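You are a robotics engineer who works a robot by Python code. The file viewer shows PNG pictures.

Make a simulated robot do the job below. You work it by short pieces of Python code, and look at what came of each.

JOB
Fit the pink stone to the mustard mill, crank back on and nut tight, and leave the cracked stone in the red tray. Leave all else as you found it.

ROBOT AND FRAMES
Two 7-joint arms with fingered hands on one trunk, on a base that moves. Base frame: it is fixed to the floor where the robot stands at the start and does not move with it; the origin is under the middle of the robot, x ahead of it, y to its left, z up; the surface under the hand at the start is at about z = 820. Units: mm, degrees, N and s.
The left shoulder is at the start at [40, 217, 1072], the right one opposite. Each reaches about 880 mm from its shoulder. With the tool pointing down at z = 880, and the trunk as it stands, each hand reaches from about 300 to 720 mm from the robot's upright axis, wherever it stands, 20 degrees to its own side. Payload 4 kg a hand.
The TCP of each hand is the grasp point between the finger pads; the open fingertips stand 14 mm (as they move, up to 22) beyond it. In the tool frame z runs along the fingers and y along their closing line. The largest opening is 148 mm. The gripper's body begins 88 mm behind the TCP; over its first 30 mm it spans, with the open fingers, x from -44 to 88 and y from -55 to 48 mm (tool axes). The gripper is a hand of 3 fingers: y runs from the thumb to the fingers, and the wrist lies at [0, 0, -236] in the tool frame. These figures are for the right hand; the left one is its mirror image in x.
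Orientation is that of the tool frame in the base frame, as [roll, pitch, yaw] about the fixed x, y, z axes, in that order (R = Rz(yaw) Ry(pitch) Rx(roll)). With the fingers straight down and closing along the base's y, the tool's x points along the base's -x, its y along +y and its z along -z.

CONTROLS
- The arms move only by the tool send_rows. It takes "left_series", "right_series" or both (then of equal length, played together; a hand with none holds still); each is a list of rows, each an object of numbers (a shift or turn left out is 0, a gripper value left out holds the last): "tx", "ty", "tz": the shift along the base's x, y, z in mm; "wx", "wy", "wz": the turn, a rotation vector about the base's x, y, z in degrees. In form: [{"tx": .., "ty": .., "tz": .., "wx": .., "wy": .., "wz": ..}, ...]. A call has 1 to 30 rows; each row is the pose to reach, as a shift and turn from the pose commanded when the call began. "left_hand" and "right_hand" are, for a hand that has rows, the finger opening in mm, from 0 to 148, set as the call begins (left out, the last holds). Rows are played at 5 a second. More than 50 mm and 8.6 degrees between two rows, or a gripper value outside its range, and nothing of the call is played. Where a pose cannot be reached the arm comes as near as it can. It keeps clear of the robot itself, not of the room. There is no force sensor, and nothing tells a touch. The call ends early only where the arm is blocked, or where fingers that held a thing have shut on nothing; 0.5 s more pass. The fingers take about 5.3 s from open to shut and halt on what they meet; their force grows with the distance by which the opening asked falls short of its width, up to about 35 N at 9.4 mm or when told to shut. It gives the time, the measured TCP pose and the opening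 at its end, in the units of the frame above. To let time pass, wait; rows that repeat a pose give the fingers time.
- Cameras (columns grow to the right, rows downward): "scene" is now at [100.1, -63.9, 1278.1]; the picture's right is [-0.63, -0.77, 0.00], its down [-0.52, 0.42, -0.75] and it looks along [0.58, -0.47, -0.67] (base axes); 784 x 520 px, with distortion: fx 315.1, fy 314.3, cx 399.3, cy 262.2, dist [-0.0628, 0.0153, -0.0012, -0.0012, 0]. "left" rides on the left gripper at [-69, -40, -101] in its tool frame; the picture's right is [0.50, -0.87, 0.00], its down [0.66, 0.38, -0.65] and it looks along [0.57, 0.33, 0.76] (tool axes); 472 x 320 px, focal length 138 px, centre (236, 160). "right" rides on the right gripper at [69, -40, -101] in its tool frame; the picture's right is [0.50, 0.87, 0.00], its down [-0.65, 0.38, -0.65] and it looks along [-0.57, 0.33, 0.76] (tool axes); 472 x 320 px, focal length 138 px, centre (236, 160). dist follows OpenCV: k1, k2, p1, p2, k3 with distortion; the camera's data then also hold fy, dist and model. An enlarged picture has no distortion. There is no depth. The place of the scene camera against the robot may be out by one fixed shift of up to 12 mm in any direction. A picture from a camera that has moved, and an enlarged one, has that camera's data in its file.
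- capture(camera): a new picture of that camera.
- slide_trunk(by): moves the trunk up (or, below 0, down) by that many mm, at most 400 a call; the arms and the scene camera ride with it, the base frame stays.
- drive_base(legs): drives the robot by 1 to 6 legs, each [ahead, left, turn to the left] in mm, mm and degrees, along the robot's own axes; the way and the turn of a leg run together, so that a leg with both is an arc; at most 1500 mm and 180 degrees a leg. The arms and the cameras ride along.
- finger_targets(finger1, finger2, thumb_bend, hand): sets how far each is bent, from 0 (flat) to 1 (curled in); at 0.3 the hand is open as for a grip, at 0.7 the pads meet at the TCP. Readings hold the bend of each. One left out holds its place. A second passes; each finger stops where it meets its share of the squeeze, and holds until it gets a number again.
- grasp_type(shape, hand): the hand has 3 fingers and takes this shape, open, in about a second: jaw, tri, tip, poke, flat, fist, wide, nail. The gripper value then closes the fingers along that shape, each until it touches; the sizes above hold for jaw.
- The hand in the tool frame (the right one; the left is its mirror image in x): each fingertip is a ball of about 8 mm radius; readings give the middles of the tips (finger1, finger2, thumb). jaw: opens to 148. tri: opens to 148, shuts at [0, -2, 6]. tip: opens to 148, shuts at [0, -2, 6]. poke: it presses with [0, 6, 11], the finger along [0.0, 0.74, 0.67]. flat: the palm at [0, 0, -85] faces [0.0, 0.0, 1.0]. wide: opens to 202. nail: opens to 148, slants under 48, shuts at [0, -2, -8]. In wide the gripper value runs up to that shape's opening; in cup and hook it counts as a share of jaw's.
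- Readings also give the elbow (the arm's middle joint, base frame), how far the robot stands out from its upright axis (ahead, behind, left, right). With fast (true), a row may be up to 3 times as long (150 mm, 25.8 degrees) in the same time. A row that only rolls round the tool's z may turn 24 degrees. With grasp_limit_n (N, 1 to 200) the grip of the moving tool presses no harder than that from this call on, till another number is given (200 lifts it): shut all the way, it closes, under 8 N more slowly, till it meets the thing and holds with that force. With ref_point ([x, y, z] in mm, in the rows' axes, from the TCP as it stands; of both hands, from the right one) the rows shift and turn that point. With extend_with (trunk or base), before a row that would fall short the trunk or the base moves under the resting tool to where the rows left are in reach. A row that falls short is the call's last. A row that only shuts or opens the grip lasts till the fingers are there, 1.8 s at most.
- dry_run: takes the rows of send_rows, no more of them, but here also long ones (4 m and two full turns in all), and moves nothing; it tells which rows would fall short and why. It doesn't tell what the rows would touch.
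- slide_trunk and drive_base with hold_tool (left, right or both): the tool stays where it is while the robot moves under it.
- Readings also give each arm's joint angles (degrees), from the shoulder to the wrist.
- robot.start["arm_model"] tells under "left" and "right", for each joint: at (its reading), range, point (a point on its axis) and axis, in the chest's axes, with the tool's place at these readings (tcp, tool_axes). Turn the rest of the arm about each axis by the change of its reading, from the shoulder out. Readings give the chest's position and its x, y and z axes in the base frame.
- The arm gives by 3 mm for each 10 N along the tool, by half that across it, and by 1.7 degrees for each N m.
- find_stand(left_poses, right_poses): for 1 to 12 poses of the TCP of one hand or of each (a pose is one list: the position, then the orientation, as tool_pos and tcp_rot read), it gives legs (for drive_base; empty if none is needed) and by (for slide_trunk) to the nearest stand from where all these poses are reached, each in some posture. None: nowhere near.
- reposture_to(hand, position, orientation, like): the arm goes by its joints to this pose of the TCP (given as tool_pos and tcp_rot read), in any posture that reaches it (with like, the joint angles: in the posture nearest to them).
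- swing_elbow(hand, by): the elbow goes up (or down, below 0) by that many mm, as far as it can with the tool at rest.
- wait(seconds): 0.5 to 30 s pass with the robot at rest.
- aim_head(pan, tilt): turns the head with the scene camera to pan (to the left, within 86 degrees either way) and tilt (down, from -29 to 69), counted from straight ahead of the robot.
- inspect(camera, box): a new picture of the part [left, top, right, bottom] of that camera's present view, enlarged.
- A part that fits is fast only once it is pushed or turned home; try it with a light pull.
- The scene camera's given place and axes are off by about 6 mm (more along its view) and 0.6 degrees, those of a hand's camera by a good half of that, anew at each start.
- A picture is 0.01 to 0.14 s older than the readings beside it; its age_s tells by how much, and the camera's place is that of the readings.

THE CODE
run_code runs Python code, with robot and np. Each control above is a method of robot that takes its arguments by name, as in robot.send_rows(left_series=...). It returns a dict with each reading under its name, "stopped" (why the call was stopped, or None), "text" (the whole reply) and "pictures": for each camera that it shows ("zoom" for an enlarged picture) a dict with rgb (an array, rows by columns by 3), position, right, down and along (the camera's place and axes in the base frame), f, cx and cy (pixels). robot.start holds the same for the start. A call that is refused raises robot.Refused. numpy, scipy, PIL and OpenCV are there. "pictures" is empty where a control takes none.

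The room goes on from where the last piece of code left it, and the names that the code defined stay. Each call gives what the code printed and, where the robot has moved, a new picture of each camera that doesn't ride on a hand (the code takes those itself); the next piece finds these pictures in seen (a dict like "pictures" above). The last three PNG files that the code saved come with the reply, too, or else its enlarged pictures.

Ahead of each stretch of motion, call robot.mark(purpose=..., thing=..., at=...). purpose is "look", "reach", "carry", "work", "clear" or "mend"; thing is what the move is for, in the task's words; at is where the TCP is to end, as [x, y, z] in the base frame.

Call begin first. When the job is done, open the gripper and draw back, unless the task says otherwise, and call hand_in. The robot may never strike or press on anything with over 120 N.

Request:
begin()

```text
The code runs in /workdir/runs/start0.
time: 0.0
left_tool_pos: [451.4, -27.1, 1071.0]
left_tcp_rot: [-179.9, -0.1, -179.9]
left_finger_gap: 147.8
left_shape: jaw
left_bend: [0.3, 0.3, 0.3]
left_fingertips: [[-70.9, 41.5, 6.1], [70.8, 41.2, 5.7], [-0.2, -81.5, 6.0]]
left_joint angles: [118.8, 7.4, -88.0, 81.5, -105.1, 123.1, -55.7]
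left_elbow: [358.4, 232.3, 1249.6]
right_tool_pos: [338.4, -398.9, 972.2]
right_tcp_rot: [179.9, -0.1, -179.9]
right_finger_gap: 148.1
right_shape: jaw
right_bend: [0.3, 0.3, 0.3]
right_fingertips: [[71.0, 40.4, 6.1], [-71.6, 40.8, 6.3], [0.2, -82.4, 6.0]]
right_joint angles: [-5.3, 126.2, 5.5, 122.3, -83.2, 84.0, 96.3]
right_elbow: [89.5, -508.5, 1287.3]
trunk travel left (down, up): [-242.0, 264.0]
robot x, y, heading: [0.9, -1.2, -0.1]
stands out: [547.0, 276.0, 292.0, 593.0]
chest position: [3.4, -1.7, 1070.7]
chest axes: [[1.0, 0.0, -0.0037], [0.0, 1.0, 0.0018], [0.0037, -0.0018, 1.0]]
head pan, tilt: [-39.2, 41.5]
at 0 s; pictures: scene
```

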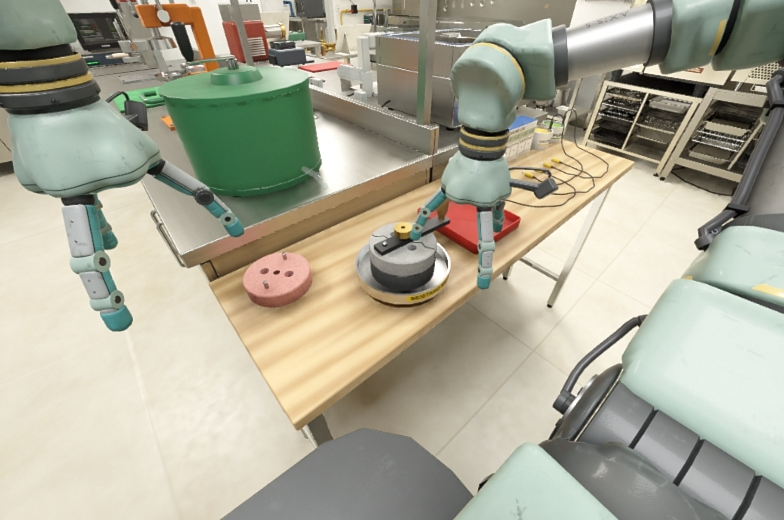

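```python
from PIL import Image
import cv2, json
def save(p,name,scale=1):
    im=Image.fromarray(p['rgb'])
    if scale!=1: im=im.resize((int(im.width*scale),int(im.height*scale)),Image.LANCZOS)
    im.save(name)
print(robot.start.keys())
s0=robot.start['pictures']['scene']
print({k:v for k,v in s0.items() if k!='rgb'})
r=robot.inspect(camera='scene',box=[345,200,475,320]); z1=r['pictures']['zoom']; print(r['text']); print({k:v for k,v in z1.items() if k!='rgb'}, z1['rgb'].shape)
save(z1,'a.png')
r=robot.inspect(camera='scene',box=[230,235,330,315]); z2=r['pictures']['zoom']; save(z2,'b.png')
r=robot.capture(camera='right'); hr0=r['pictures']['right']; save(hr0,'c.png',2)
print(robot.start['arm_model'])
```

```text
dict_keys(['stopped', 'text', 'time', 'left_tool_pos', 'left_tcp_rot', 'left_finger_gap', 'left_shape', 'left_bend', 'left_fingertips', 'left_joint angles', 'left_elbow', 'right_tool_pos', 'right_tcp_rot', 'right_finger_gap', 'right_shape', 'right_bend', 'right_fingertips', 'right_joint angles', 'right_elbow', 'trunk travel left (down, up)', 'robot x, y, heading', 'stands out', 'chest position', 'chest axes', 'head pan, tilt', 'pictures', 'arm_model'])
{'position': array([ 100.1,  -63.9, 1278.1]), 'right': array([-0.6325, -0.7745,  0.0009]), 'down': array([-0.5157,  0.4203, -0.7466]), 'along': array([ 0.5779, -0.4727, -0.6653]), 'f': 315.1, 'cx': 399.3, 'cy': 262.2, 'fy': 314.3, 'dist': array([-0.0628,  0.0153, -0.0012, -0.0012,  0.    ]), 'model': 'radial', 'age_s': 0.051}
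4.30 times; it has an f, cx and cy of its own
{'position': array([ 100.1,  -63.9, 1278.1]), 'right': array([-0.6325, -0.7745,  0.0009]), 'down': array([-0.5157,  0.4203, -0.7466]), 'along': array([ 0.5779, -0.4727, -0.6653]), 'f': 1354.6, 'cx': 345.3, 'cy': 269.6, 'age_s': 0.051} (521, 784, 3)
{'left': {'at': [118.85, 7.41, -88.03, 81.53, -105.05, 123.12, -55.71], 'range': [[-66.0, 170.0], [-23.0, 147.0], [-147.0, 147.0], [2.0, 144.0], [-164.0, 164.0], [-164.0, 164.0], [-172.0, 172.0]], 'point': [[36.1, 148.4, 0.7], [36.1, 218.5, 0.6], [131.1, 232.8, 53.3], [355.6, 236.2, 179.2], [400.7, 159.0, 207.7], [442.8, -22.5, 238.8], [443.1, -22.7, 183.8]], 'axis': [[0.0, -1.0, 0.0018], [-0.4857, 0.0016, 0.8741], [-0.8668, -0.1299, -0.4814], [0.4893, -0.0356, -0.8714], [-0.2227, 0.9609, -0.1643], [0.4836, 0.7182, 0.5003], [-0.0057, 0.0037, 1.0]], 'slides': [False, False, False, False, False, False, False], 'tcp': [444.1, -23.4, 3.1], 'tool_axes': [[-1.0, -0.0019, -0.0057], [-0.0018, 1.0, -0.0037], [0.0057, -0.0037, -1.0]]}, 'right': {'at': [-5.31, 126.16, 5.51, 122.32, -83.19, 83.98, 96.25], 'range': [[-66.0, 170.0], [-23.0, 147.0], [-147.0, 147.0], [2.0, 144.0], [-164.0, 164.0], [-164.0, 164.0], [-172.0, 172.0]], 'point': [[36.1, -144.4, 1.2], [36.1, -214.6, 1.3], [41.8, -302.9, 65.9], [85.3, -507.4, 216.2], [175.1, -484.4, 202.1], [329.2, -393.9, 140.8], [329.5, -394.0, 85.8]], 'axis': [[0.0, -1.0, 0.0018], [-0.996, 0.0002, 0.089], [0.0525, -0.8063, 0.5892], [-0.0241, 0.5888, 0.8079], [0.8156, 0.4789, -0.3247], [-0.0916, 0.8599, -0.5023], [0.0061, -0.0018, -1.0]], 'slides': [False, False, False, False, False, False, False], 'tcp': [330.6, -394.3, -94.9], 'tool_axes': [[-1.0, -0.0004, -0.0061], [-0.0004, 1.0, -0.0018], [0.0061, -0.0018, -1.0]]}}
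at 0 s; pictures: a.png, b.png, c.png
```

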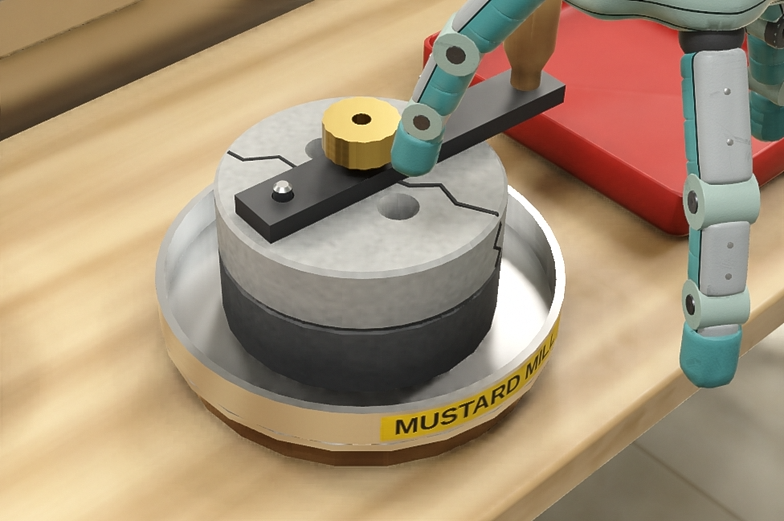

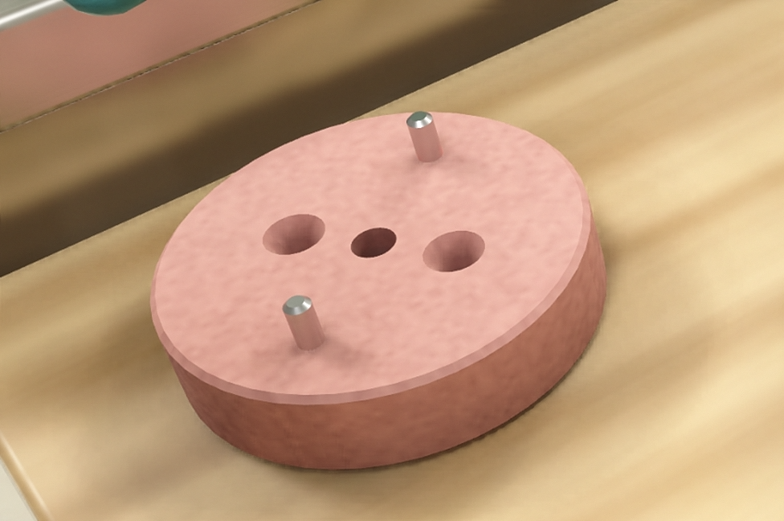

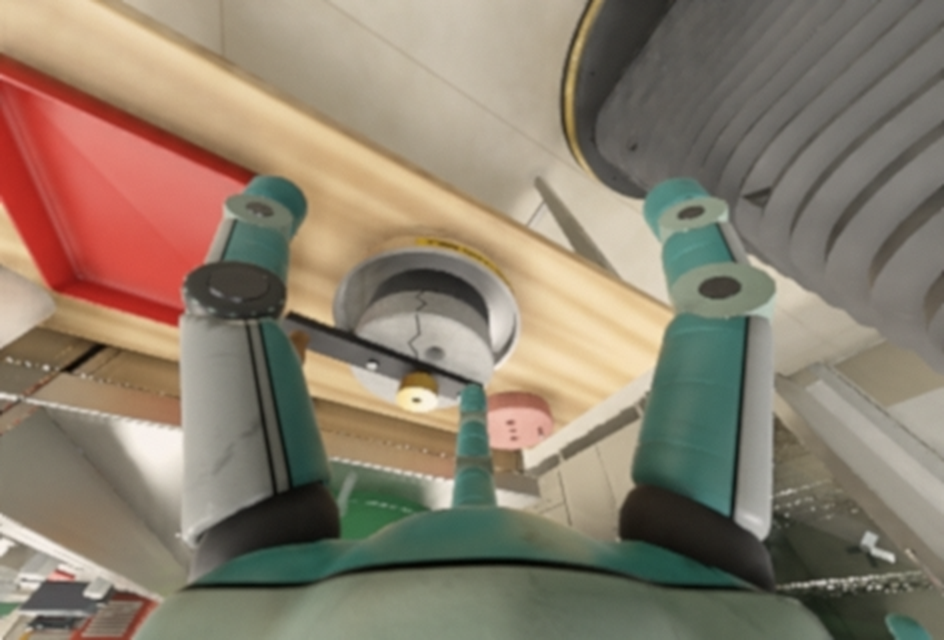

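```python
from scipy.spatial.transform import Rotation as Rot
from scipy.optimize import least_squares
def ray(p,u,v):
    if 'dist' in p and p.get('dist') is not None:
        K=np.array([[p['f'],0,p['cx']],[0,p.get('fy',p['f']),p['cy']],[0,0,1]])
        x,y=cv2.undistortPoints(np.array([[[u,v]]],float),K,np.array(p['dist']))[0,0]
    else:
        x=(u-p['cx'])/p['f']; y=(v-p['cy'])/p.get('fy',p['f'])
    d=x*np.array(p['right'])+y*np.array(p['down'])+np.array(p['along'])
    return np.array(p['position'],float), d/np.linalg.norm(d)
def onz(p,u,v,z):
    o,d=ray(p,u,v); return o+d*(z-o[2])/d[2]
def proj(p,X):
    X=np.atleast_2d(np.array(X,float))-np.array(p['position'])
    c=np.stack([X@np.array(p['right']),X@np.array(p['down']),X@np.array(p['along'])],1)
    x=c[:,0]/c[:,2]; y=c[:,1]/c[:,2]
    if 'dist' in p and p.get('dist') is not None:
        k1,k2,p1,p2,k3=p['dist']; r2=x*x+y*y; k=1+k1*r2+k2*r2**2+k3*r2**3
        x,y=x*k+2*p1*x*y+p2*(r2+2*x*x), y*k+p1*(r2+2*y*y)+2*p2*x*y
    return np.stack([p['f']*x+p['cx'],p.get('fy',p['f'])*y+p['cy']],1)
def tri(*obs):
    A=np.zeros((3,3));b=np.zeros(3);rs=[]
    for p,u,v in obs:
        o,d=ray(p,u,v);M=np.eye(3)-np.outer(d,d);A+=M;b+=M@o;rs.append((o,M))
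    X=np.linalg.solve(A,b)
    return X,[float(np.linalg.norm(M@(X-o))) for o,M in rs]
def zoom(cam,box,name=None):
    z=robot.inspect(camera=cam,box=[int(b) for b in box])['pictures']['zoom']
    if name: save(z,name)
    return z
np.set_printoptions(precision=1,suppress=True)
z3=zoom('right',[135,105,285,225],'a.png')
hl0=robot.capture(camera='left')['pictures']['left']; save(hl0,'b.png',2)
z4=zoom('scene',[400,150,580,280],'c.png')
print(z3['rgb'].shape,z3['f'],z3['position'])
for uv in [(297,428),(212,283),(633,161),(600,147)]: print(onz(s0,*uv,820))
```

```text
(320, 472, 3) 367.6 [ 269.7 -436.  1072.9]
[318.2 -58.9 820. ]
[692.2 -47.7 820. ]
[  388.9 -1398.9   820. ]
[  526.6 -1430.7   820. ]
at 0 s; pictures: a.png, b.png, c.png
```

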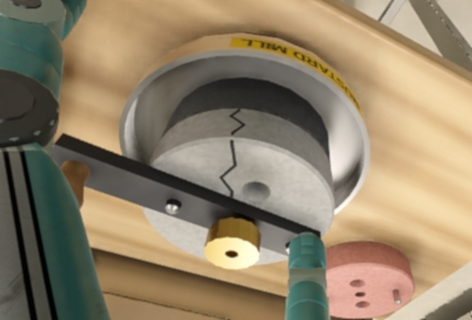

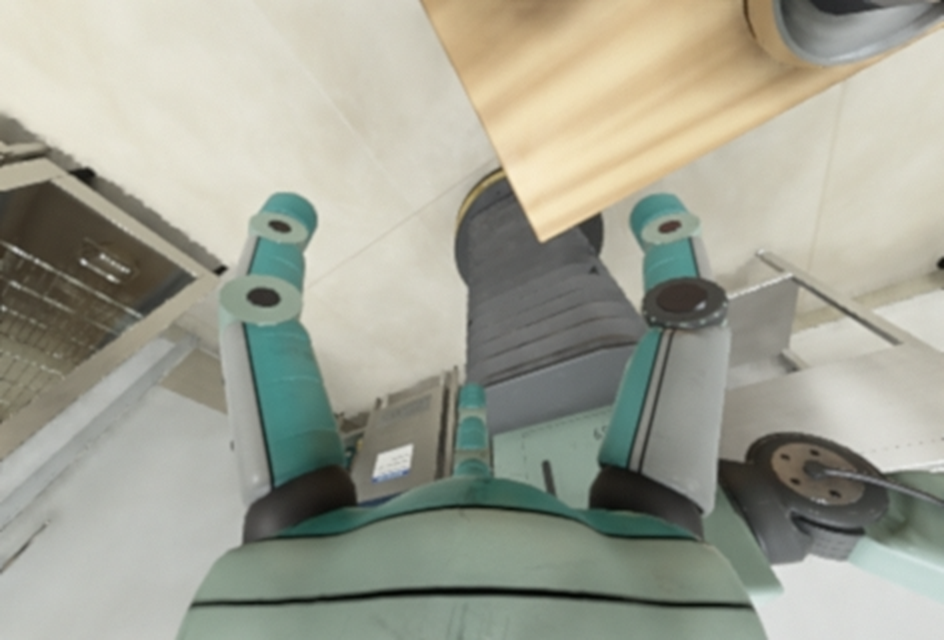

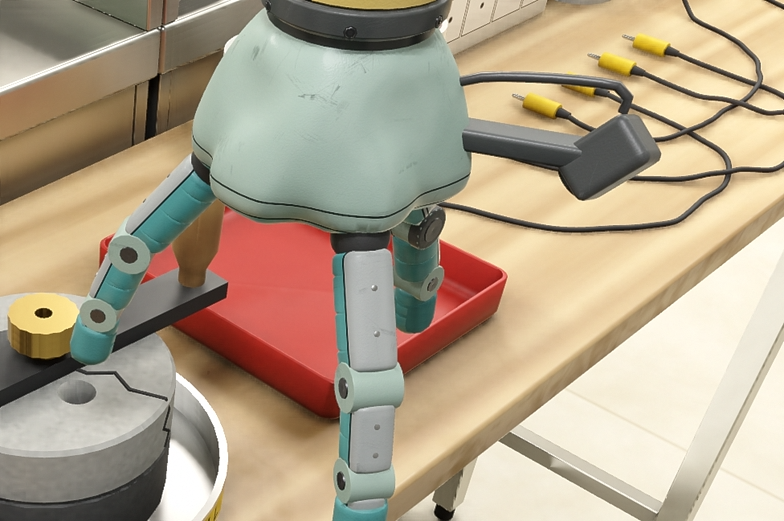

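```python
print('nut top',tri((z1,361,118.5),(z3,232,254)))
print('feed',tri((z1,399,205.5),(z3,256,190)))
print('crack edge',tri((z1,499,214),(z3,232,142)))
print('pink centre',tri((z2,373,242),(z3,359,294)))
print('pink pin',tri((z2,297,303),(z3,397.5,302)))
print('corner',tri((s0,297,428),(hl0,542/2,241/2)))
print('crank corner',tri((z1,566,85),(z3,55,143)))
z5=zoom('scene',[370,205,440,262],'a.png'); print(z5['f'])
z6=zoom('right',[150,140,255,215]); save(z6,'b.png',2); print(z6['f'])
z7=zoom('right',[230,185,290,235]); save(z7,'c.png',2); print(z7['f'])
```

```text
nut top (array([ 468.5, -373.3,  939.4]), [2.026731534618072, 2.0267315346181722])
feed (array([ 441.9, -373.1,  906.7]), [1.1208988333270518, 1.1208988333269516])
crack edge (array([ 410.8, -403.1,  906.6]), [1.4910841259303205, 1.4910841259304735])
pink centre (array([ 609.1, -161.2,  847.8]), [2.855312592812042, 2.8553125928118366])
pink pin (array([ 578.8, -129.9,  863.8]), [2.2487426884475203, 2.2487426884476887])
corner (array([325.6, -62.4, 804.6]), [3.6669944917386035, 3.666994491738602])
crank corner (array([ 455.2, -490.3,  913.5]), [1.6727551994558956, 1.6727551994559033])
2861.6
588.2
882.3
at 0 s; pictures: a.png, b.png, c.png
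```

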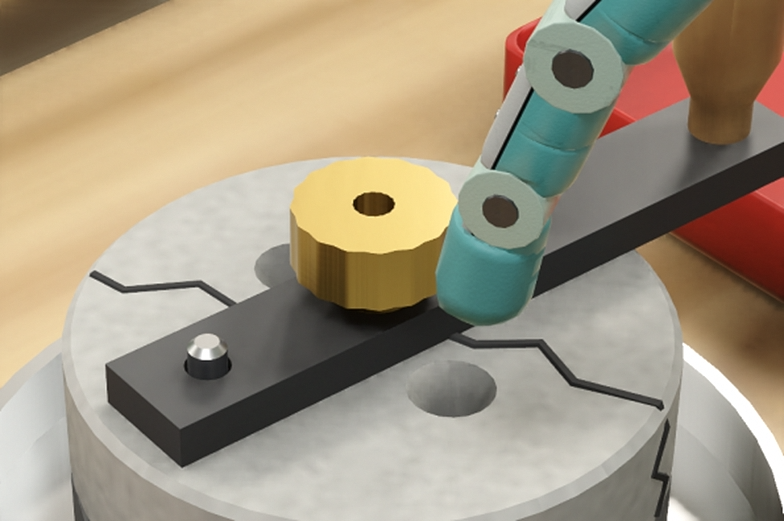

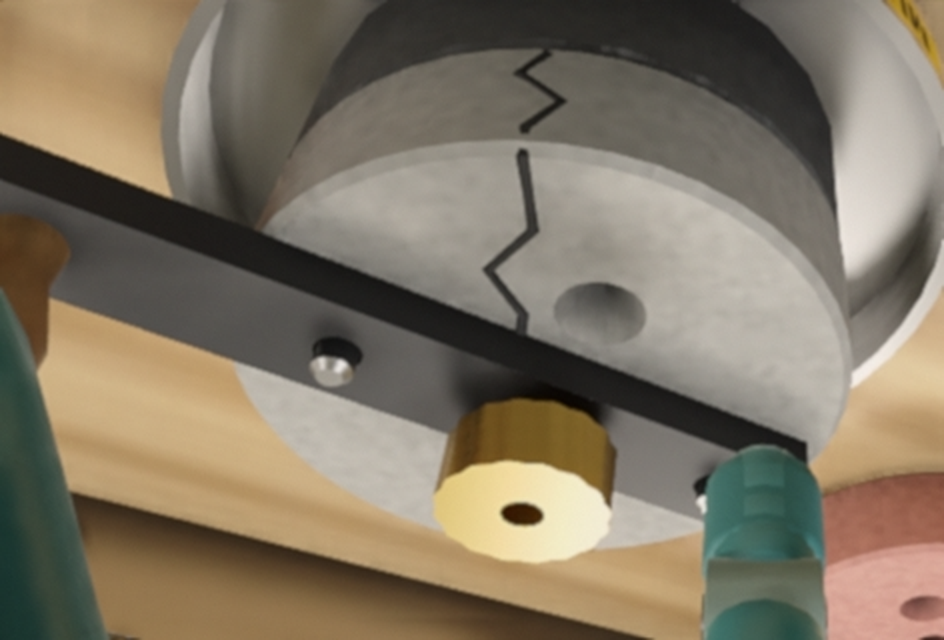

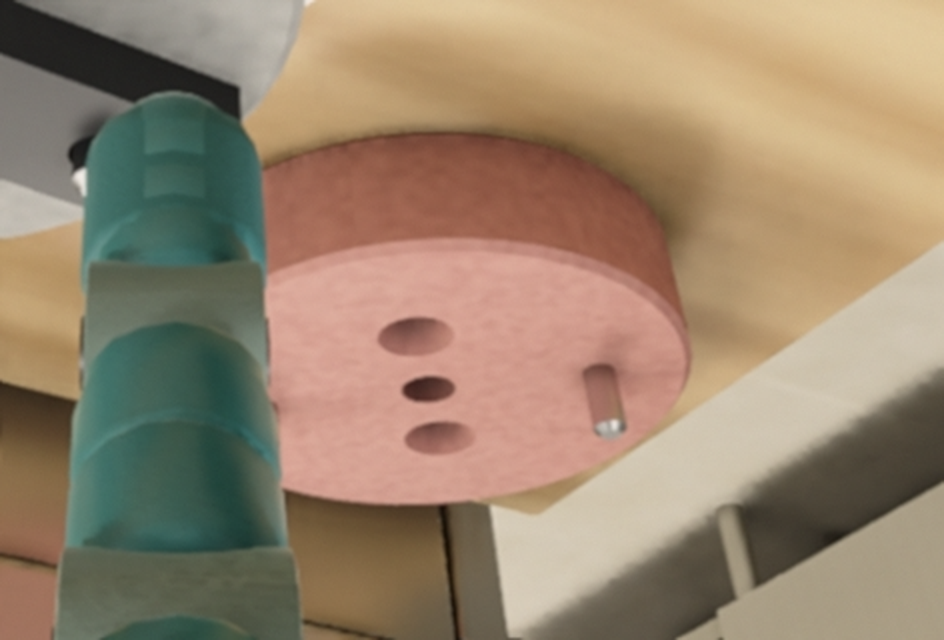

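```python
def circ(pts):
    pts=np.array(pts)[:,:2]; A=np.c_[2*pts,np.ones(len(pts))]; s=np.linalg.lstsq(A,(pts**2).sum(1),rcond=None)[0]
    r=np.sqrt(s[2]+s[0]**2+s[1]**2); return s[:2],round(r,1),np.linalg.norm(pts-s[:2],axis=1)-r
print('grey',circ([onz(z1,u,v,905) for u,v in [(214,182),(240,238),(300,271),(360,279),(430,268),(490,228),(507,185),(300,104),(250,125)]]))
print('pink',circ([onz(z2,u,v,846) for u,v in [(150,300),(185,370),(300,404),(420,382),(520,325),(580,250),(592,205),(540,130),(450,112),(300,141),(200,210)]]))
print('nut',circ([onz(z5,u,v,939) for u,v in [(290,208),(300,232),(348,252),(400,251),(440,234),(445,181),(372,157),(315,170)]]))
print('pan',circ([onz(z1,u,v,862) for u,v in [(155,270),(190,355),(280,405),(380,415),(480,385),(550,325),(566,270),(540,205),(190,205)]]))
for z in (815,820,825):
  print('pink bottom',z,circ([onz(z2,u,v,z) for u,v in [(190,400),(240,450),(330,469),(440,448),(540,390),(595,320),(607,275)]]))
for z in (875,879,883):
  print('grey bottom',z,circ([onz(z1,u,v,z) for u,v in [(222,258),(260,302),(320,324),(365,328),(430,317),(480,286),(498,258)]]))
for n,(u,v) in dict(c1=(106,363),c2=(181,429),pinhole=(208,366),knob=(719,128)).items(): print(n,onz(z5,u,v,916))
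print('c2 bottom',onz(z5,183,467,907), 'far corner',onz(z1,566,85,916))
print('pin top',tri((z5,207,341),(z6,702/2,503/2)), onz(z6,332/2,372/2,923))
for uv in [(333,385),(507,272),(101,240)]: print('tray',onz(z4,*uv,848))
print('tray bottom',onz(z4,333,418,820),onz(z4,497,315,820))
for uv in [(0,58),(255,180),(55,290),(180,322)]: print('tray h',onz(hr0,uv[0]/2,uv[1]/2,848))
print('pink pins',onz(z2,297,303,864),onz(z2,419,118,864),onz(z2,309,341,848),onz(z2,428,154,848))
```

```text
grey (array([ 466.8, -372. ]), np.float64(65.6), array([-0.6, -0.6,  0.5,  0.4,  0.2, -0.7,  0.1, -0. ,  0.6]))
pink (array([ 604.7, -160.9]), np.float64(64.9), array([ 1.1,  1.5,  0.9, -0.6, -1.9, -1.1,  0.9,  2.3,  0.1, -1.2, -2.1]))
nut (array([ 465.7, -371.4]), np.float64(17.0), array([-0.3,  0.4, -0. , -0.2, -0.1,  0.2, -0. , -0.1]))
pan (array([ 461.2, -368.5]), np.float64(94.9), array([ 0.3,  1. ,  1.3,  0.8, -2.1, -1.7, -0.1,  2.4, -2. ]))
pink bottom 815 (array([ 608.8, -160.6]), np.float64(65.9), array([-0.7,  0.5,  0.8, -0.1, -0.9, -0.4,  0.9]))
pink bottom 820 (array([ 603.3, -159.5]), np.float64(65.2), array([-0.7,  0.5,  0.8, -0.1, -0.9, -0.4,  0.8]))
pink bottom 825 (array([ 597.8, -158.5]), np.float64(64.5), array([-0.7,  0.5,  0.8, -0.1, -0.9, -0.4,  0.8]))
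grey bottom 875 (array([ 467.7, -373.1]), np.float64(65.5), array([-0.1,  0.3, -0.2, -0.1,  0.2, -0. , -0. ]))
grey bottom 879 (array([ 464., -370.]), np.float64(64.9), array([-0.1,  0.3, -0.2, -0.1,  0.2, -0. , -0. ]))
grey bottom 883 (array([ 460.4, -366.9]), np.float64(64.2), array([-0.1,  0.3, -0.2, -0.1,  0.2, -0. , -0. ]))
c1 [ 482.1 -315.1  916. ]
c2 [ 455.8 -314.3  916. ]
pinhole [ 468.3 -330.5  916. ]
knob [ 463.9 -471.6  916. ]
c2 bottom [ 454.9 -313.8  907. ] far corner [ 450.4 -485.6  916. ]
pin top (array([ 471.5, -332.2,  921.9]), [1.8671098506414505, 1.867109850641501]) [ 469.6 -417.2  923. ]
tray [ 407.7 -535.6  848. ]
tray [ 413.2 -708.8  848. ]
tray [ 602.6 -535.5  848. ]
tray bottom [ 407.7 -542.7  820. ] [ 408.4 -703.4  820. ]
tray h [ 400.3 -682.   848. ]
tray h [ 399.3 -548.1  848. ]
tray h [ 609.2 -712.5  848. ]
tray h [ 598.6 -610.5  848. ]
pink pins [ 575.1 -129.2  864. ] [ 631.7 -191.3  864. ] [ 575.9 -128.5  848. ] [ 633.1 -190.9  848. ]
at 0 s; pictures: none, as the robot has not moved
```

```python
from scipy.interpolate import PchipInterpolator
R0=Rot.from_matrix(np.diag([-1.,1,-1]))
def Rpsi(psi): return Rot.from_euler('z',psi,degrees=True)*R0
def Rread(r): return Rot.from_euler('xyz',r['right_tcp_rot'],degrees=True)
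def psi_of(r):
    M=(Rread(r)*R0.inv()).as_matrix(); return np.degrees(np.arctan2(M[1,0],M[0,0]))
cmd=np.array([338.4,-398.9,972.2,0.1])
last=robot.start; LOG=[]
def show(r):
    global last; last=r; LOG.append((cmd.copy(),r))
    tz=Rread(r).as_matrix()[:,2]
    print('t',r['time'],'stop',r['stopped'],'pos',r['right_tool_pos'],'psi %.1f'%psi_of(r),'tilt',np.degrees(tz[:2]).round(2).tolist(),'cmd',cmd,'gap',r['right_finger_gap'])
    print('  tips',r['right_fingertips'],'bend',r['right_bend'],'J',r['right_joint angles'],'elbow',r['right_elbow'],'chest',r['chest position'])
def tips(r=None):
    r=r or last; return np.array(r['right_tool_pos'])+Rread(r).apply(np.array(r['right_fingertips']))
def plan(wps,v=35,w=7.5,nmin=2,start=None):
    P=np.array([cmd if start is None else start]+[np.array(x,float) for x in wps])
    vs=np.broadcast_to(v,len(wps))
    d=[max(np.linalg.norm(b[:3]-a[:3])/vv,abs(b[3]-a[3])/w,1e-3) for a,b,vv in zip(P[:-1],P[1:],vs)]
    s=np.r_[0,np.cumsum(d)]; f=PchipInterpolator(s,P)
    n=max(nmin,int(np.ceil(s[-1]+(2 if s[-1]>1.5 else 0.5))))
    while True:
        sp=np.minimum(1,np.minimum(np.arange(n)+.7,np.arange(n)[::-1]+.7)/2.4); u=np.cumsum(sp)/sp.sum()*s[-1]
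        Q=f(u); D=np.diff(np.vstack([P[0],Q]),axis=0)
        if np.linalg.norm(D[:,:3],axis=1).max()<48 and abs(D[:,3]).max()<(8.5 if w<9 else 23.8): return Q
        n+=1
def rows_of(Q): return [dict(tx=float(q[0]-cmd[0]),ty=float(q[1]-cmd[1]),tz=float(q[2]-cmd[2]),wz=float(q[3]-cmd[3])) for q in Q]
def play(Q,hand=None,**kw):
    global cmd
    Q=np.array(Q,float)
    for i in range(0,len(Q),30):
        q=Q[i:i+30]; a=dict(right_series=rows_of(q),**kw)
        if hand is not None and i==0: a['right_hand']=hand
        r=robot.send_rows(**a); cmd=q[-1].copy(); show(r)
        if r['stopped']: print(r['text']); break
    return r
def go(wps,hand=None,v=35,w=7.5,nmin=2,**kw): return play(plan(wps,v,w,nmin),hand,**kw)
def dry(wps,**k):
    Q=np.array(wps,float); t=robot.dry_run(right_series=rows_of(Q)); print(t['text'])
dry([[467,-372,988,-80],[467,-372,943,-80],[467,-372,943,30],[467,-372,943,140],[467,-372,943,240]])
robot.mark(purpose='reach',thing='nut',at=[467,-372,988])
r=go([[467,-372,988,-80]],hand=62)
A1=zoom('scene',[345,170,475,320],'a.png')
H1=robot.capture(camera='right')['pictures']['right']; save(H1,'b.png',2); rH1=last
```

```text
every row is in reach
right fingertips at the last pose, as now bent (base frame): [[536.0, -329.0, 938.0], [465.0, -452.0, 938.0], [394.0, -329.0, 938.0]]
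t 3.8 stop None pos [465.5, -369.5, 989.2] psi -79.9 tilt [-0.3, -0.05] cmd [ 467. -372.  988.  -80.] gap 61.7
  tips [[33.6, 19.5, 6.6], [-34.3, 19.1, 6.0], [0.6, -38.4, 6.1]] bend [0.53, 0.53, 0.53] J [-29.1, 140.0, 19.4, 97.6, -71.3, 81.8, 167.6] elbow [203.7, -442.4, 1310.0] chest [4.8, -2.1, 1071.3]
at 4 s; pictures: scene, a.png, b.png
```

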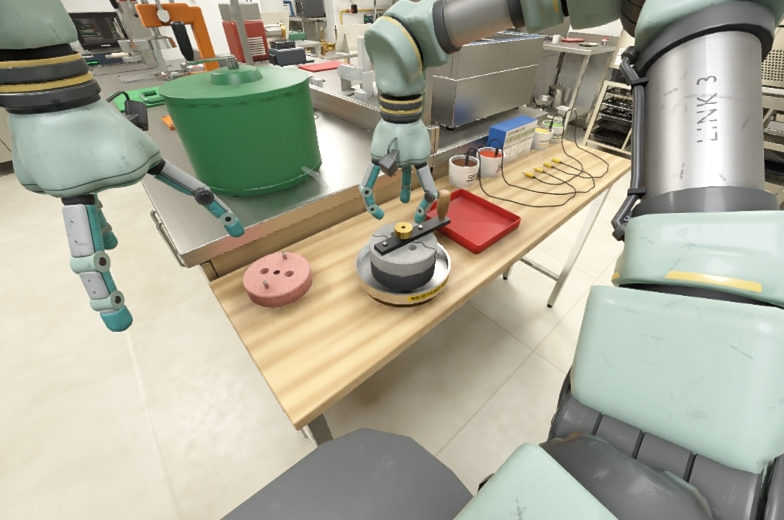

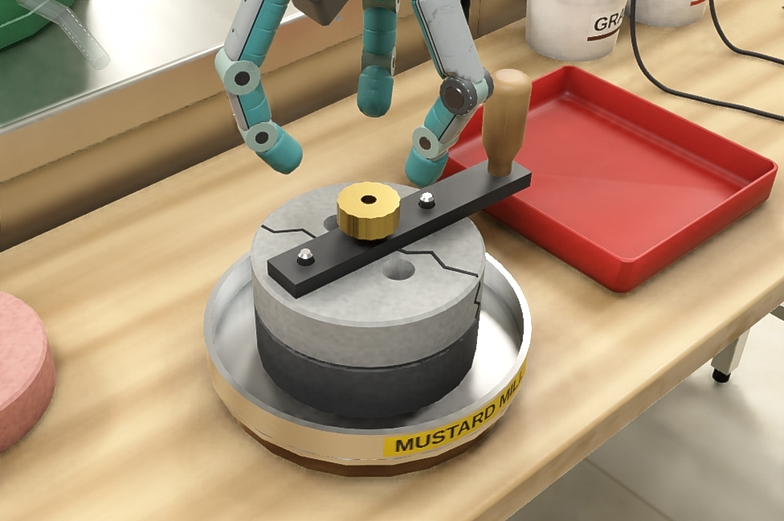

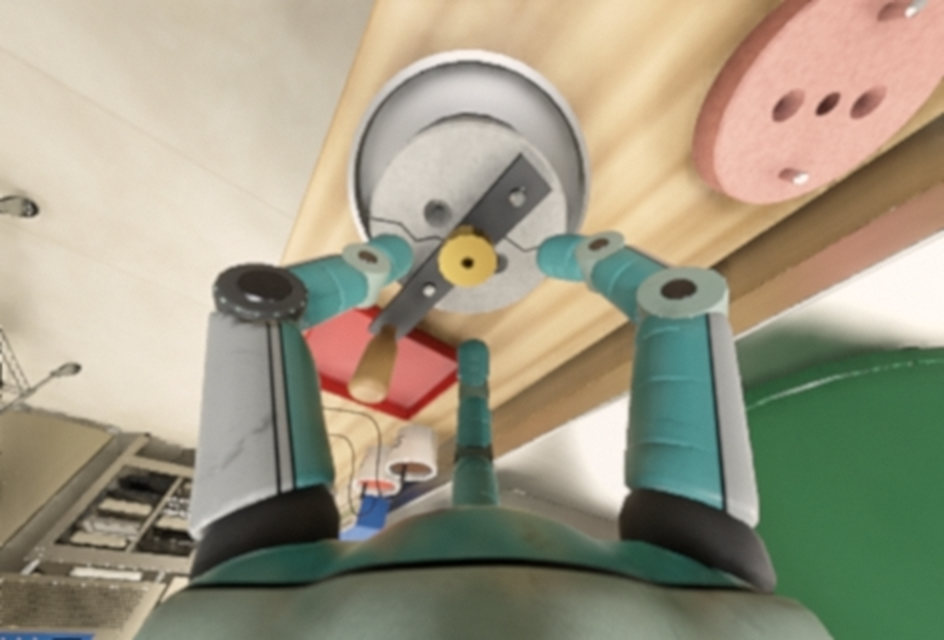

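```python
def totool(X,r=None):
    r=r or last; return Rread(r).inv().apply(np.array(X)-np.array(r['right_tool_pos']))
print('knob top',tri((A1,511,76),(H1,368/2,388/2)))
for n,a,b in [('f1 knuckle',(241,77),(678,288)),('th knuckle',(454,96),(262,283)),('f1 dist',(262,138),(598,244)),('th dist',(425,143),(367,257))]:
    X,e=tri((A1,*a),(H1,b[0]/2,b[1]/2)); t=totool(X); print(n,X,e,t,np.hypot(*t[:2]))
H1a=zoom('right',[170,65,300,165]); save(H1a,'a.png',2)
H1b=zoom('right',[340,0,472,105]); save(H1b,'b.png',2)
A1b=zoom('scene',[365,185,460,265],'c.png')
for p in (H1a,H1b,A1b): print({k:np.round(v,4).tolist() for k,v in p.items() if k!='rgb'})
```

```text
knob top (array([ 461.7, -471. ,  980.7]), [0.8420562189847135, 0.8420562189845556])
f1 knuckle [ 480.6 -305.4 1030.6] [1.6322549500846644, 1.6322549500847905] [ 60.5  25.9 -41.5] 65.75720174000709
th knuckle [ 400.6 -367.1 1034.4] [1.8812981815323153, 1.8812981815323744] [ 13.8 -63.7 -44.8] 65.18261692727205
f1 dist [ 479.5 -313.9  994.2] [1.2607276728338848, 1.2607276728338308] [52.3 23.5 -5.1] 57.33185192484441
th dist [ 417.5 -367.5 1000.9] [1.725269739587522, 1.7252697395873555] [ 10.4 -46.9 -11.4] 48.06795368459856
{'position': [415.5, -308.4, 1091.0], 'right': [0.7645, 0.6447, -0.0035], 'down': [0.4903, -0.5779, 0.6524], 'along': [0.4186, -0.5005, -0.7577], 'f': 441.1, 'cx': 239.2, 'cy': 304.0, 'age_s': 0.024}
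{'position': [415.5, -308.4, 1091.0], 'right': [0.7645, 0.6447, -0.0035], 'down': [0.4903, -0.5779, 0.6524], 'along': [0.4186, -0.5005, -0.7577], 'f': 420.1, 'cx': -247.2, 'cy': 487.6, 'age_s': 0.024}
{'position': [100.8, -63.6, 1277.7], 'right': [-0.6325, -0.7745, 0.0015], 'down': [-0.5162, 0.4201, -0.7464], 'along': [0.5775, -0.4728, -0.6656], 'f': 2035.6, 'cx': 305.8, 'cy': 502.4, 'age_s': 0.045}
at 4 s; pictures: a.png, b.png, c.png
```

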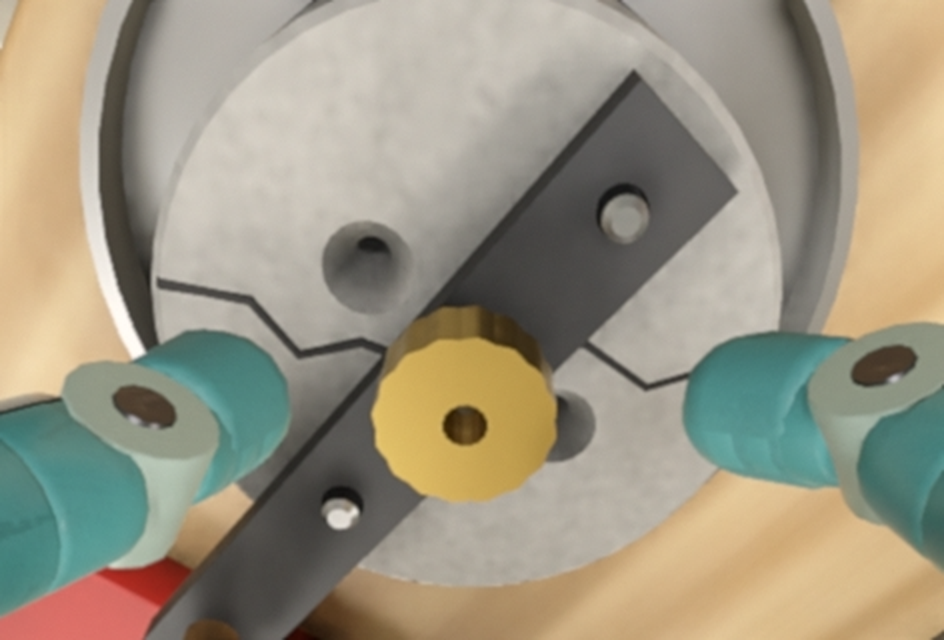

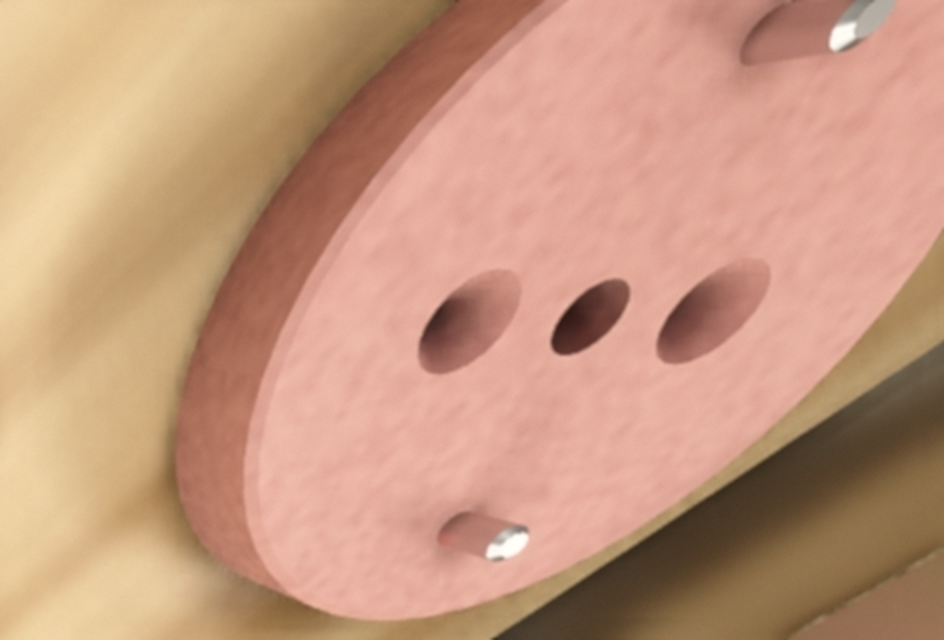

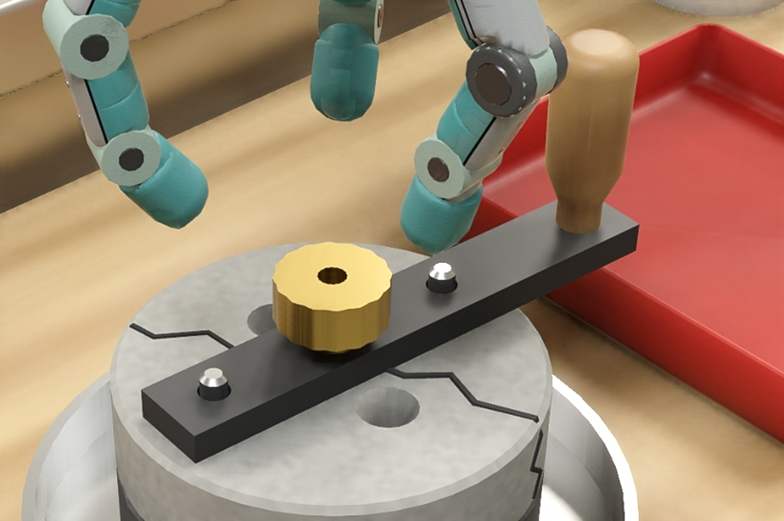

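```python
OBS=[]  # (point name, camera kind, view id, pic, u, v)
def ob(name,*items):
    for kind,vid,p,u,v in items:
        if kind=='h': u=u/2-.25; v=v/2-.25
        OBS.append((name,kind,vid,p,u,v))
S0=lambda p,u,v:('s','s0',p,u,v); Hh0=lambda p,u,v:('h','h0',p,u,v); S1=lambda p,u,v:('s','s1',p,u,v); Hh1=lambda p,u,v:('h','h1',p,u,v)
ob('nut',S0(z5,374,204),Hh0(z6,522,514),Hh1(H1a,465,425),S1(A1b,332,275))
ob('pin1',S0(z5,207,341),Hh1(H1a,624,219),S1(A1b,213,373))
ob('pin2',Hh0(z6,332,375),Hh1(H1a,340,517),S1(A1b,441,267))
ob('feed',S0(z5,451,388),Hh0(z6,599,312),Hh1(H1a,367,266),S1(A1b,388,407))
ob('c1',S0(z5,106,363),Hh1(H1a,738,190),S1(A1b,142,389))
ob('c2',S0(z5,181,429),Hh1(H1a,638,77),S1(A1b,195,436))
ob('k0',S0(z5,662,405),Hh0(z6,523,151),Hh1(H1a,159,283),S1(A1b,537,419))
ob('k1',S0(z5,574,382),Hh0(z6,533,229),Hh1(H1a,251,299),S1(A1b,475,402))
ob('k2',S0(z5,541,343),Hh0(z6,489,270),Hh1(H1a,301,355),S1(A1b,451,375))
ob('k5',S0(z5,125,289),Hh1(H1a,647,386),S1(A1b,155,336))
ob('pc',S0(z2,373,242.5),Hh0(z7,428,388),Hh1(H1b,591,316))
ob('pf1',S0(z2,453.5,251),Hh0(z7,415,336),Hh1(H1b,470,321))
ob('pf2',S0(z2,293.5,234),Hh0(z7,439,437),Hh1(H1b,713,310))
ob('ppA',S0(z2,297,302),Hh0(z7,610,431))
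ob('ppB',S0(z2,419,117),Hh1(H1b,512,543))
def corr(p,d,e=None):
    q=dict(p); M=np.array([p['right'],p['down'],p['along']]).T
    U,_,Vt=np.linalg.svd(M); M=U@Vt
    pos=np.array(p['position'])+M@d[:3]; M=M@Rot.from_rotvec(np.radians(d[3:6])).as_matrix()
    if e is not None: pos=pos+e[:3]; M=Rot.from_rotvec(np.radians(e[3:])).as_matrix()@M
    q.update(position=pos,right=M[:,0],down=M[:,1],along=M[:,2]); return q
CAL={'s':np.zeros(6),'h':np.zeros(6)}; PT={}; VE={}
def bundle(extra=None,verbose=True):
    names=sorted({o[0] for o in OBS}); vids=sorted({o[2] for o in OBS})
    X0=[PT[n] if n in PT else tri(*[(o[3],o[4],o[5]) for o in OBS if o[0]==n])[0] for n in names]
    x0=np.r_[CAL['s'],CAL['h'],np.zeros(6*len(vids)),np.ravel(X0)]
    def un(x): return {'s':x[:6],'h':x[6:12]},dict(zip(vids,x[12:12+6*len(vids)].reshape(-1,6))),dict(zip(names,x[12+6*len(vids):].reshape(-1,3)))
    def res(x):
        c,e,X=un(x); out=[]; cache={}
        for n,k,vid,p,u,v in OBS:
            if id(p) not in cache: cache[id(p)]=corr(p,c[k],e[vid])
            sg=max(0.6,p['f']/(2000 if k=='s' else 700))
            out+=list((proj(cache[id(p)],X[n])[0]-[u,v])/sg)
        out+=list(c['s']/[4,4,6,.4,.4,.4])+list(c['h']/[2,2,3,.25,.25,.25])
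        for vid in vids: out+=list(e[vid]/([.4,.4,.4,.06,.06,.06]))
        if extra: out+=list(extra(X))
        return np.array(out)
    s=least_squares(res,x0); c,e,X=un(s.x); CAL.update(c); PT.update(X); VE.update(e)
    sd=un(np.sqrt(np.diag(np.linalg.inv(s.jac.T@s.jac))))
    if verbose:
        print('cost',s.cost,'n',len(s.fun)-len(x0)); print({k:np.round(v,2).tolist() for k,v in c.items()})
        for n in names: print(n,X[n],sd[2][n])
        for i,o in enumerate(OBS):
            if abs(s.fun[2*i:2*i+2]).max()>2: print('  big',o[0],o[2],s.fun[2*i:2*i+2])
def extra(X):
    o=[(X[k][2]-X['k0'][2])/.2 for k in ('k1','k2','k5')]+[(X['pin1'][2]-X['pin2'][2])/.2,(X['c1'][2]-X['c2'][2])/.2,(X['ppA'][2]-X['ppB'][2])/.2,(X['pf1'][2]-X['pc'][2])/.2,(X['pf2'][2]-X['pc'][2])/.2]
    return o
bundle(extra)
```

```text
cost 709.5161715427428 n 59
{'s': [-20.84, -2.18, 15.31, 0.77, 2.38, 0.79], 'h': [-2.19, -1.29, -4.67, -1.21, 0.8, -1.31]}
c1 [ 474.5 -314.6  932.5] [0.9 1.4 2.5]
c2 [ 449.6 -314.   932.3] [0.8 1.4 2.5]
feed [ 437.7 -372.8  918.7] [0.7 1.  2.6]
k0 [ 408.5 -403.3  917. ] [0.6 0.8 2.6]
k1 [ 424.4 -394.2  917.3] [0.6 0.8 2.6]
k2 [ 438.4 -397.7  917.3] [0.7 0.8 2.6]
k5 [ 504.8 -348.6  916.7] [1.1 1.2 2.6]
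nut [ 463.4 -373.   949.9] [0.8 1.  2.5]
pc [ 583.9 -172.1  875.2] [2.1 2.6 3. ]
pf1 [ 566.7 -188.4  874.9] [1.9 2.5 3. ]
pf2 [ 600.9 -155.9  875.5] [2.3 2.8 3. ]
pin1 [ 463.1 -330.5  935.9] [0.9 1.2 2.5]
pin2 [ 462.9 -415.2  935.4] [0.8 0.7 2.5]
ppA [ 556.  -142.1  891.3] [2.  2.9 2.9]
ppB [ 608.3 -200.9  891.5] [2.3 2.4 2.9]
  big nut s0 [-3.8 -1.7]
  big nut h0 [ 1.5 -3.2]
  big nut h1 [-4.9  0.9]
  big nut s1 [-3.  -0.9]
  big pin1 s0 [-2.4  2.4]
  big pin1 h1 [-3.   2.5]
  big pin1 s1 [-1.8  2.5]
  big pin2 h1 [-4.8 -0.9]
  big pin2 s1 [-4.1 -3.9]
  big c1 s0 [-2.9  0.3]
  big c1 h1 [-4.9  0.1]
  big c1 s1 [-3.4 -0.1]
  big k0 h0 [-0.6  2.5]
  big k2 s0 [-2.3  0.3]
  big k2 h0 [-2.  -2.8]
  big k5 s0 [13.1  1. ]
  big k5 h1 [24.3  0.7]
  big k5 s1 [13.1  0.9]
  big pf1 s0 [ 0.5 -2.1]
  big ppA h0 [1.  3.4]
  big ppB s0 [-3.4 -1.5]
  big ppB h1 [-3.  -1.8]
at 4 s; pictures: none, as the robot has not moved
```

```python
OBS[:]=[o for o in OBS if o[0]!='k5']
ob('k5',S0(z5,200,285),Hh1(H1a,647,386),S1(A1b,207,333))
PT.clear(); CAL['s']=np.zeros(6); CAL['h']=np.zeros(6)
bundle(extra)
```

```text
cost 10.591290506856543 n 59
{'s': [0.67, -0.98, -3.85, 0.2, 0.02, 0.14], 'h': [0.18, 0.61, 2.58, 0.16, -0.01, -0.07]}
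c1 [ 481.4 -315.6  920.3] [1.  1.4 2.6]
c2 [ 454.9 -314.9  920.3] [0.8 1.4 2.6]
feed [ 440.1 -373.3  909.9] [0.7 0.9 2.6]
k0 [ 409.2 -403.4  909.6] [0.6 0.8 2.6]
k1 [ 425.7 -394.3  909.7] [0.6 0.8 2.6]
k2 [ 440.  -397.8  909.7] [0.7 0.8 2.6]
k5 [ 502.2 -354.7  909.6] [1.1 1.1 2.6]
nut [ 466.9 -374.2  941.6] [0.8 1.  2.5]
pc [ 608.5 -161.5  849.1] [2.4 2.8 3.2]
pf1 [ 588.9 -179.3  849.1] [2.2 2.6 3.2]
pf2 [ 628.  -143.8  849.1] [2.6 3.  3.2]
pin1 [ 467.8 -331.3  926.3] [0.9 1.2 2.6]
pin2 [ 465.5 -416.5  926.3] [0.8 0.7 2.6]
ppA [ 579.5 -130.4  865. ] [2.3 3.  3.1]
ppB [ 637.  -193.4  865. ] [2.6 2.5 3.1]
at 4 s; pictures: none, as the robot has not moved
```

```python
robot.mark(purpose='reach',thing='nut',at=[466.8,-374.1,940.5])
r=go([[468.0,-376.1,960,-80],[468.0,-376.1,939.5,-80]],hand=45,v=18)
A2=zoom('scene',[365,185,460,265],'a.png')
H2=zoom('right',[170,90,300,190]); save(H2,'b.png',2); rH2=last
```

```text
t 5.3 stop None pos [465.9, -373.0, 941.2] psi -79.9 tilt [-0.39, -0.07] cmd [ 468.  -376.1  939.5  -80. ] gap 46.4
  tips [[25.6, 15.1, 5.9], [-27.8, 15.7, 5.7], [-0.2, -31.2, 5.9]] bend [0.58, 0.57, 0.57] J [-33.3, 138.4, 18.5, 100.6, -72.7, 74.3, 172.6] elbow [215.2, -450.4, 1290.8] chest [5.1, -2.2, 1071.3]
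at 5 s; pictures: scene, a.png, b.png
```

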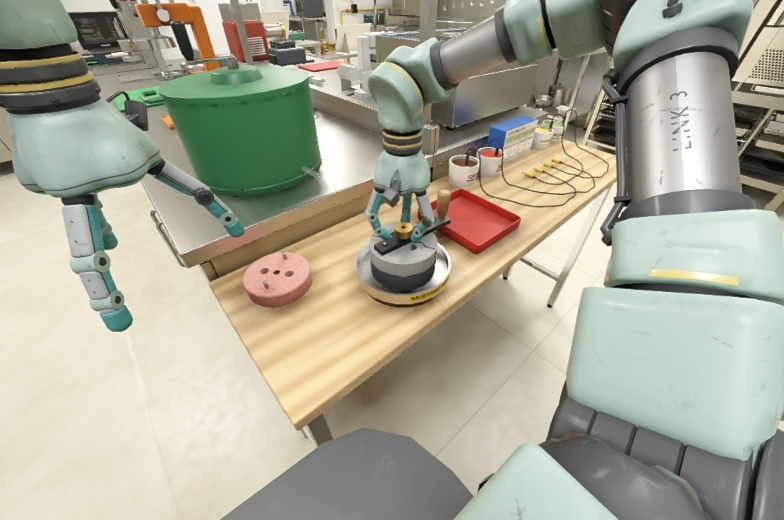

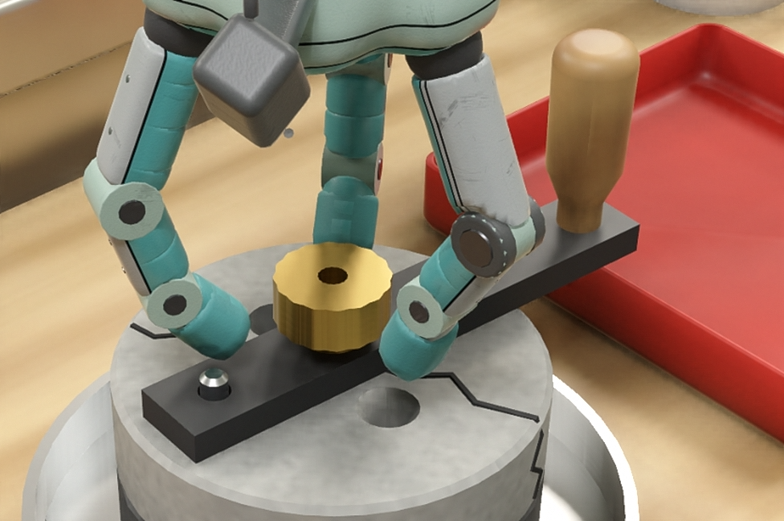

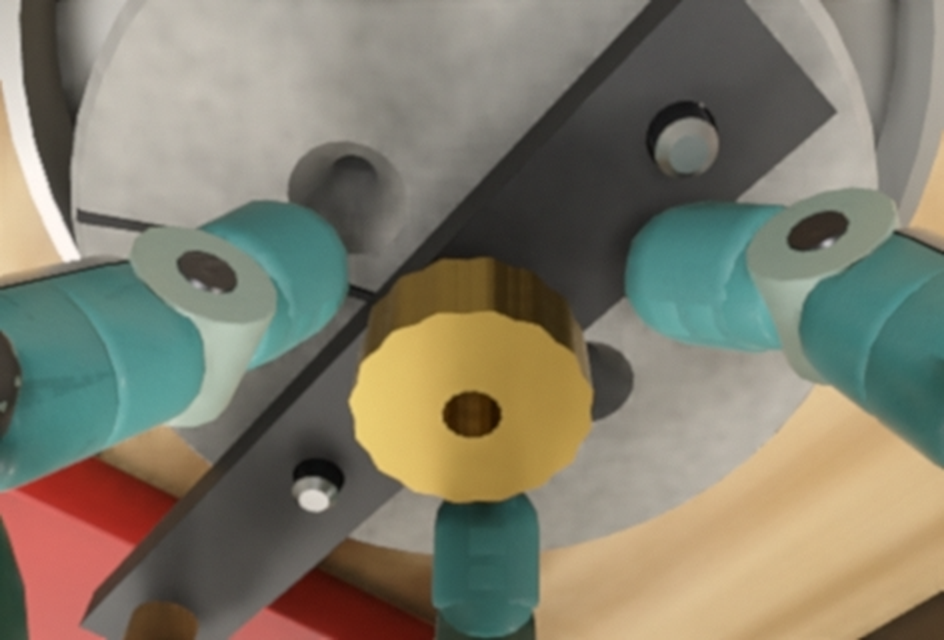

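```python
Hh=lambda vid:(lambda p,u,v:('h',vid,p,u,v)); Ss=lambda vid:(lambda p,u,v:('s',vid,p,u,v))
h=Hh('h2')
ob('nut',h(H2,472,414)); ob('pin1',h(H2,686,152)); ob('pin2',h(H2,314,499)); ob('feed',h(H2,347,198)); ob('c1',h(H2,837,111)); ob('k0',h(H2,78,216))
bundle(extra)
print(totool(PT['nut']))
Hc=corr(H2,CAL['h']); print(proj(Hc,tips())*2+.5, proj(Hc,np.array(last['right_tool_pos'])+Rread(last).apply([[0,0,0],[0,0,6]]))*2+.5)
print(proj(corr(A2,CAL['s']),tips()))
```

```text
cost 12.143238392759786 n 71
{'s': [0.27, -0.53, -5.72, 0.15, -0.01, 0.13], 'h': [0.8, 0.42, 2.34, 0.19, -0.01, -0.09]}
c1 [ 481.7 -314.8  919.5] [0.9 1.2 2.5]
c2 [ 455.1 -314.1  919.5] [0.8 1.1 2.4]
feed [ 440.3 -372.7  909. ] [0.6 0.8 2.5]
k0 [ 409.3 -403.   908.8] [0.5 0.6 2.5]
k1 [ 425.8 -393.8  908.9] [0.6 0.7 2.5]
k2 [ 440.1 -397.3  908.9] [0.6 0.7 2.5]
k5 [ 502.5 -354.   908.8] [0.9 1.  2.5]
nut [ 467.1 -373.5  940.9] [0.7 0.8 2.4]
pc [ 609.3 -160.   848. ] [2.2 2.4 3. ]
pf1 [ 589.6 -177.9  848. ] [2.  2.2 3. ]
pf2 [ 628.8 -142.2  848. ] [2.4 2.5 3. ]
pin1 [ 468.  -330.6  925.6] [0.8 1.  2.4]
pin2 [ 465.6 -416.   925.5] [0.6 0.6 2.4]
ppA [ 580.1 -128.8  863.9] [2.1 2.6 2.9]
ppB [ 637.8 -192.1  863.9] [2.4 2.2 2.9]
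[-0.7  1.1  0.3]
[[658.2 300.3]
 [467.8 538.6]
 [266.8 294.8]] [[468.  411.8]
 [468.3 386.4]]
[[235.7 313.3]
 [352.8 232. ]
 [418.5 334.4]]
at 5 s; pictures: none, as the robot has not moved
```

```python
robot.mark(purpose='work',thing='nut',at=[466.8,-373.7,941])
r=play([cmd+[0.5,-0.6,-0.3,0]],hand=20)
print(tips())
A3=zoom('scene',[375,205,435,250],'a.png')
H3=zoom('right',[170,90,300,190]); rH3=last
r=go([cmd+[0,0,0.4,90]],w=18)
A4=zoom('scene',[375,205,435,250],'b.png')
H4=zoom('right',[170,90,300,190]); rH4=last
Image.fromarray(np.vstack([H3['rgb'],H4['rgb']])).resize((944,1280),Image.LANCZOS).save('c.png')
```

```text
t 6.3 stop None pos [465.3, -373.5, 940.0] psi -80.0 tilt [-0.39, -0.07] cmd [ 468.5 -376.7  939.2  -80. ] gap 32.9
  tips [[15.9, 9.5, 4.4], [-17.7, 11.9, 4.6], [0.3, -22.1, 4.9]] bend [0.65, 0.63, 0.61] J [-33.5, 138.4, 18.4, 100.4, -72.7, 74.3, 172.6] elbow [218.8, -454.9, 1288.4] chest [5.0, -2.1, 1071.3]
[[ 471.9 -356.2  935.5]
 [ 480.1 -388.9  935.3]
 [ 443.5 -377.   935.3]]
t 8.4 stop None pos [464.5, -375.3, 940.1] psi 9.8 tilt [-0.3, -0.05] cmd [ 468.5 -376.7  939.6   10. ] gap 32.7
  tips [[17.9, 7.5, 3.9], [-16.2, 12.0, 4.2], [-0.2, -23.1, 5.2]] bend [0.65, 0.64, 0.61] J [-35.6, 134.6, 24.3, 100.5, -79.1, 79.4, 84.5] elbow [216.1, -465.9, 1272.9] chest [3.1, -1.2, 1071.9]
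at 8 s; pictures: scene, a.png, b.png, c.png
```

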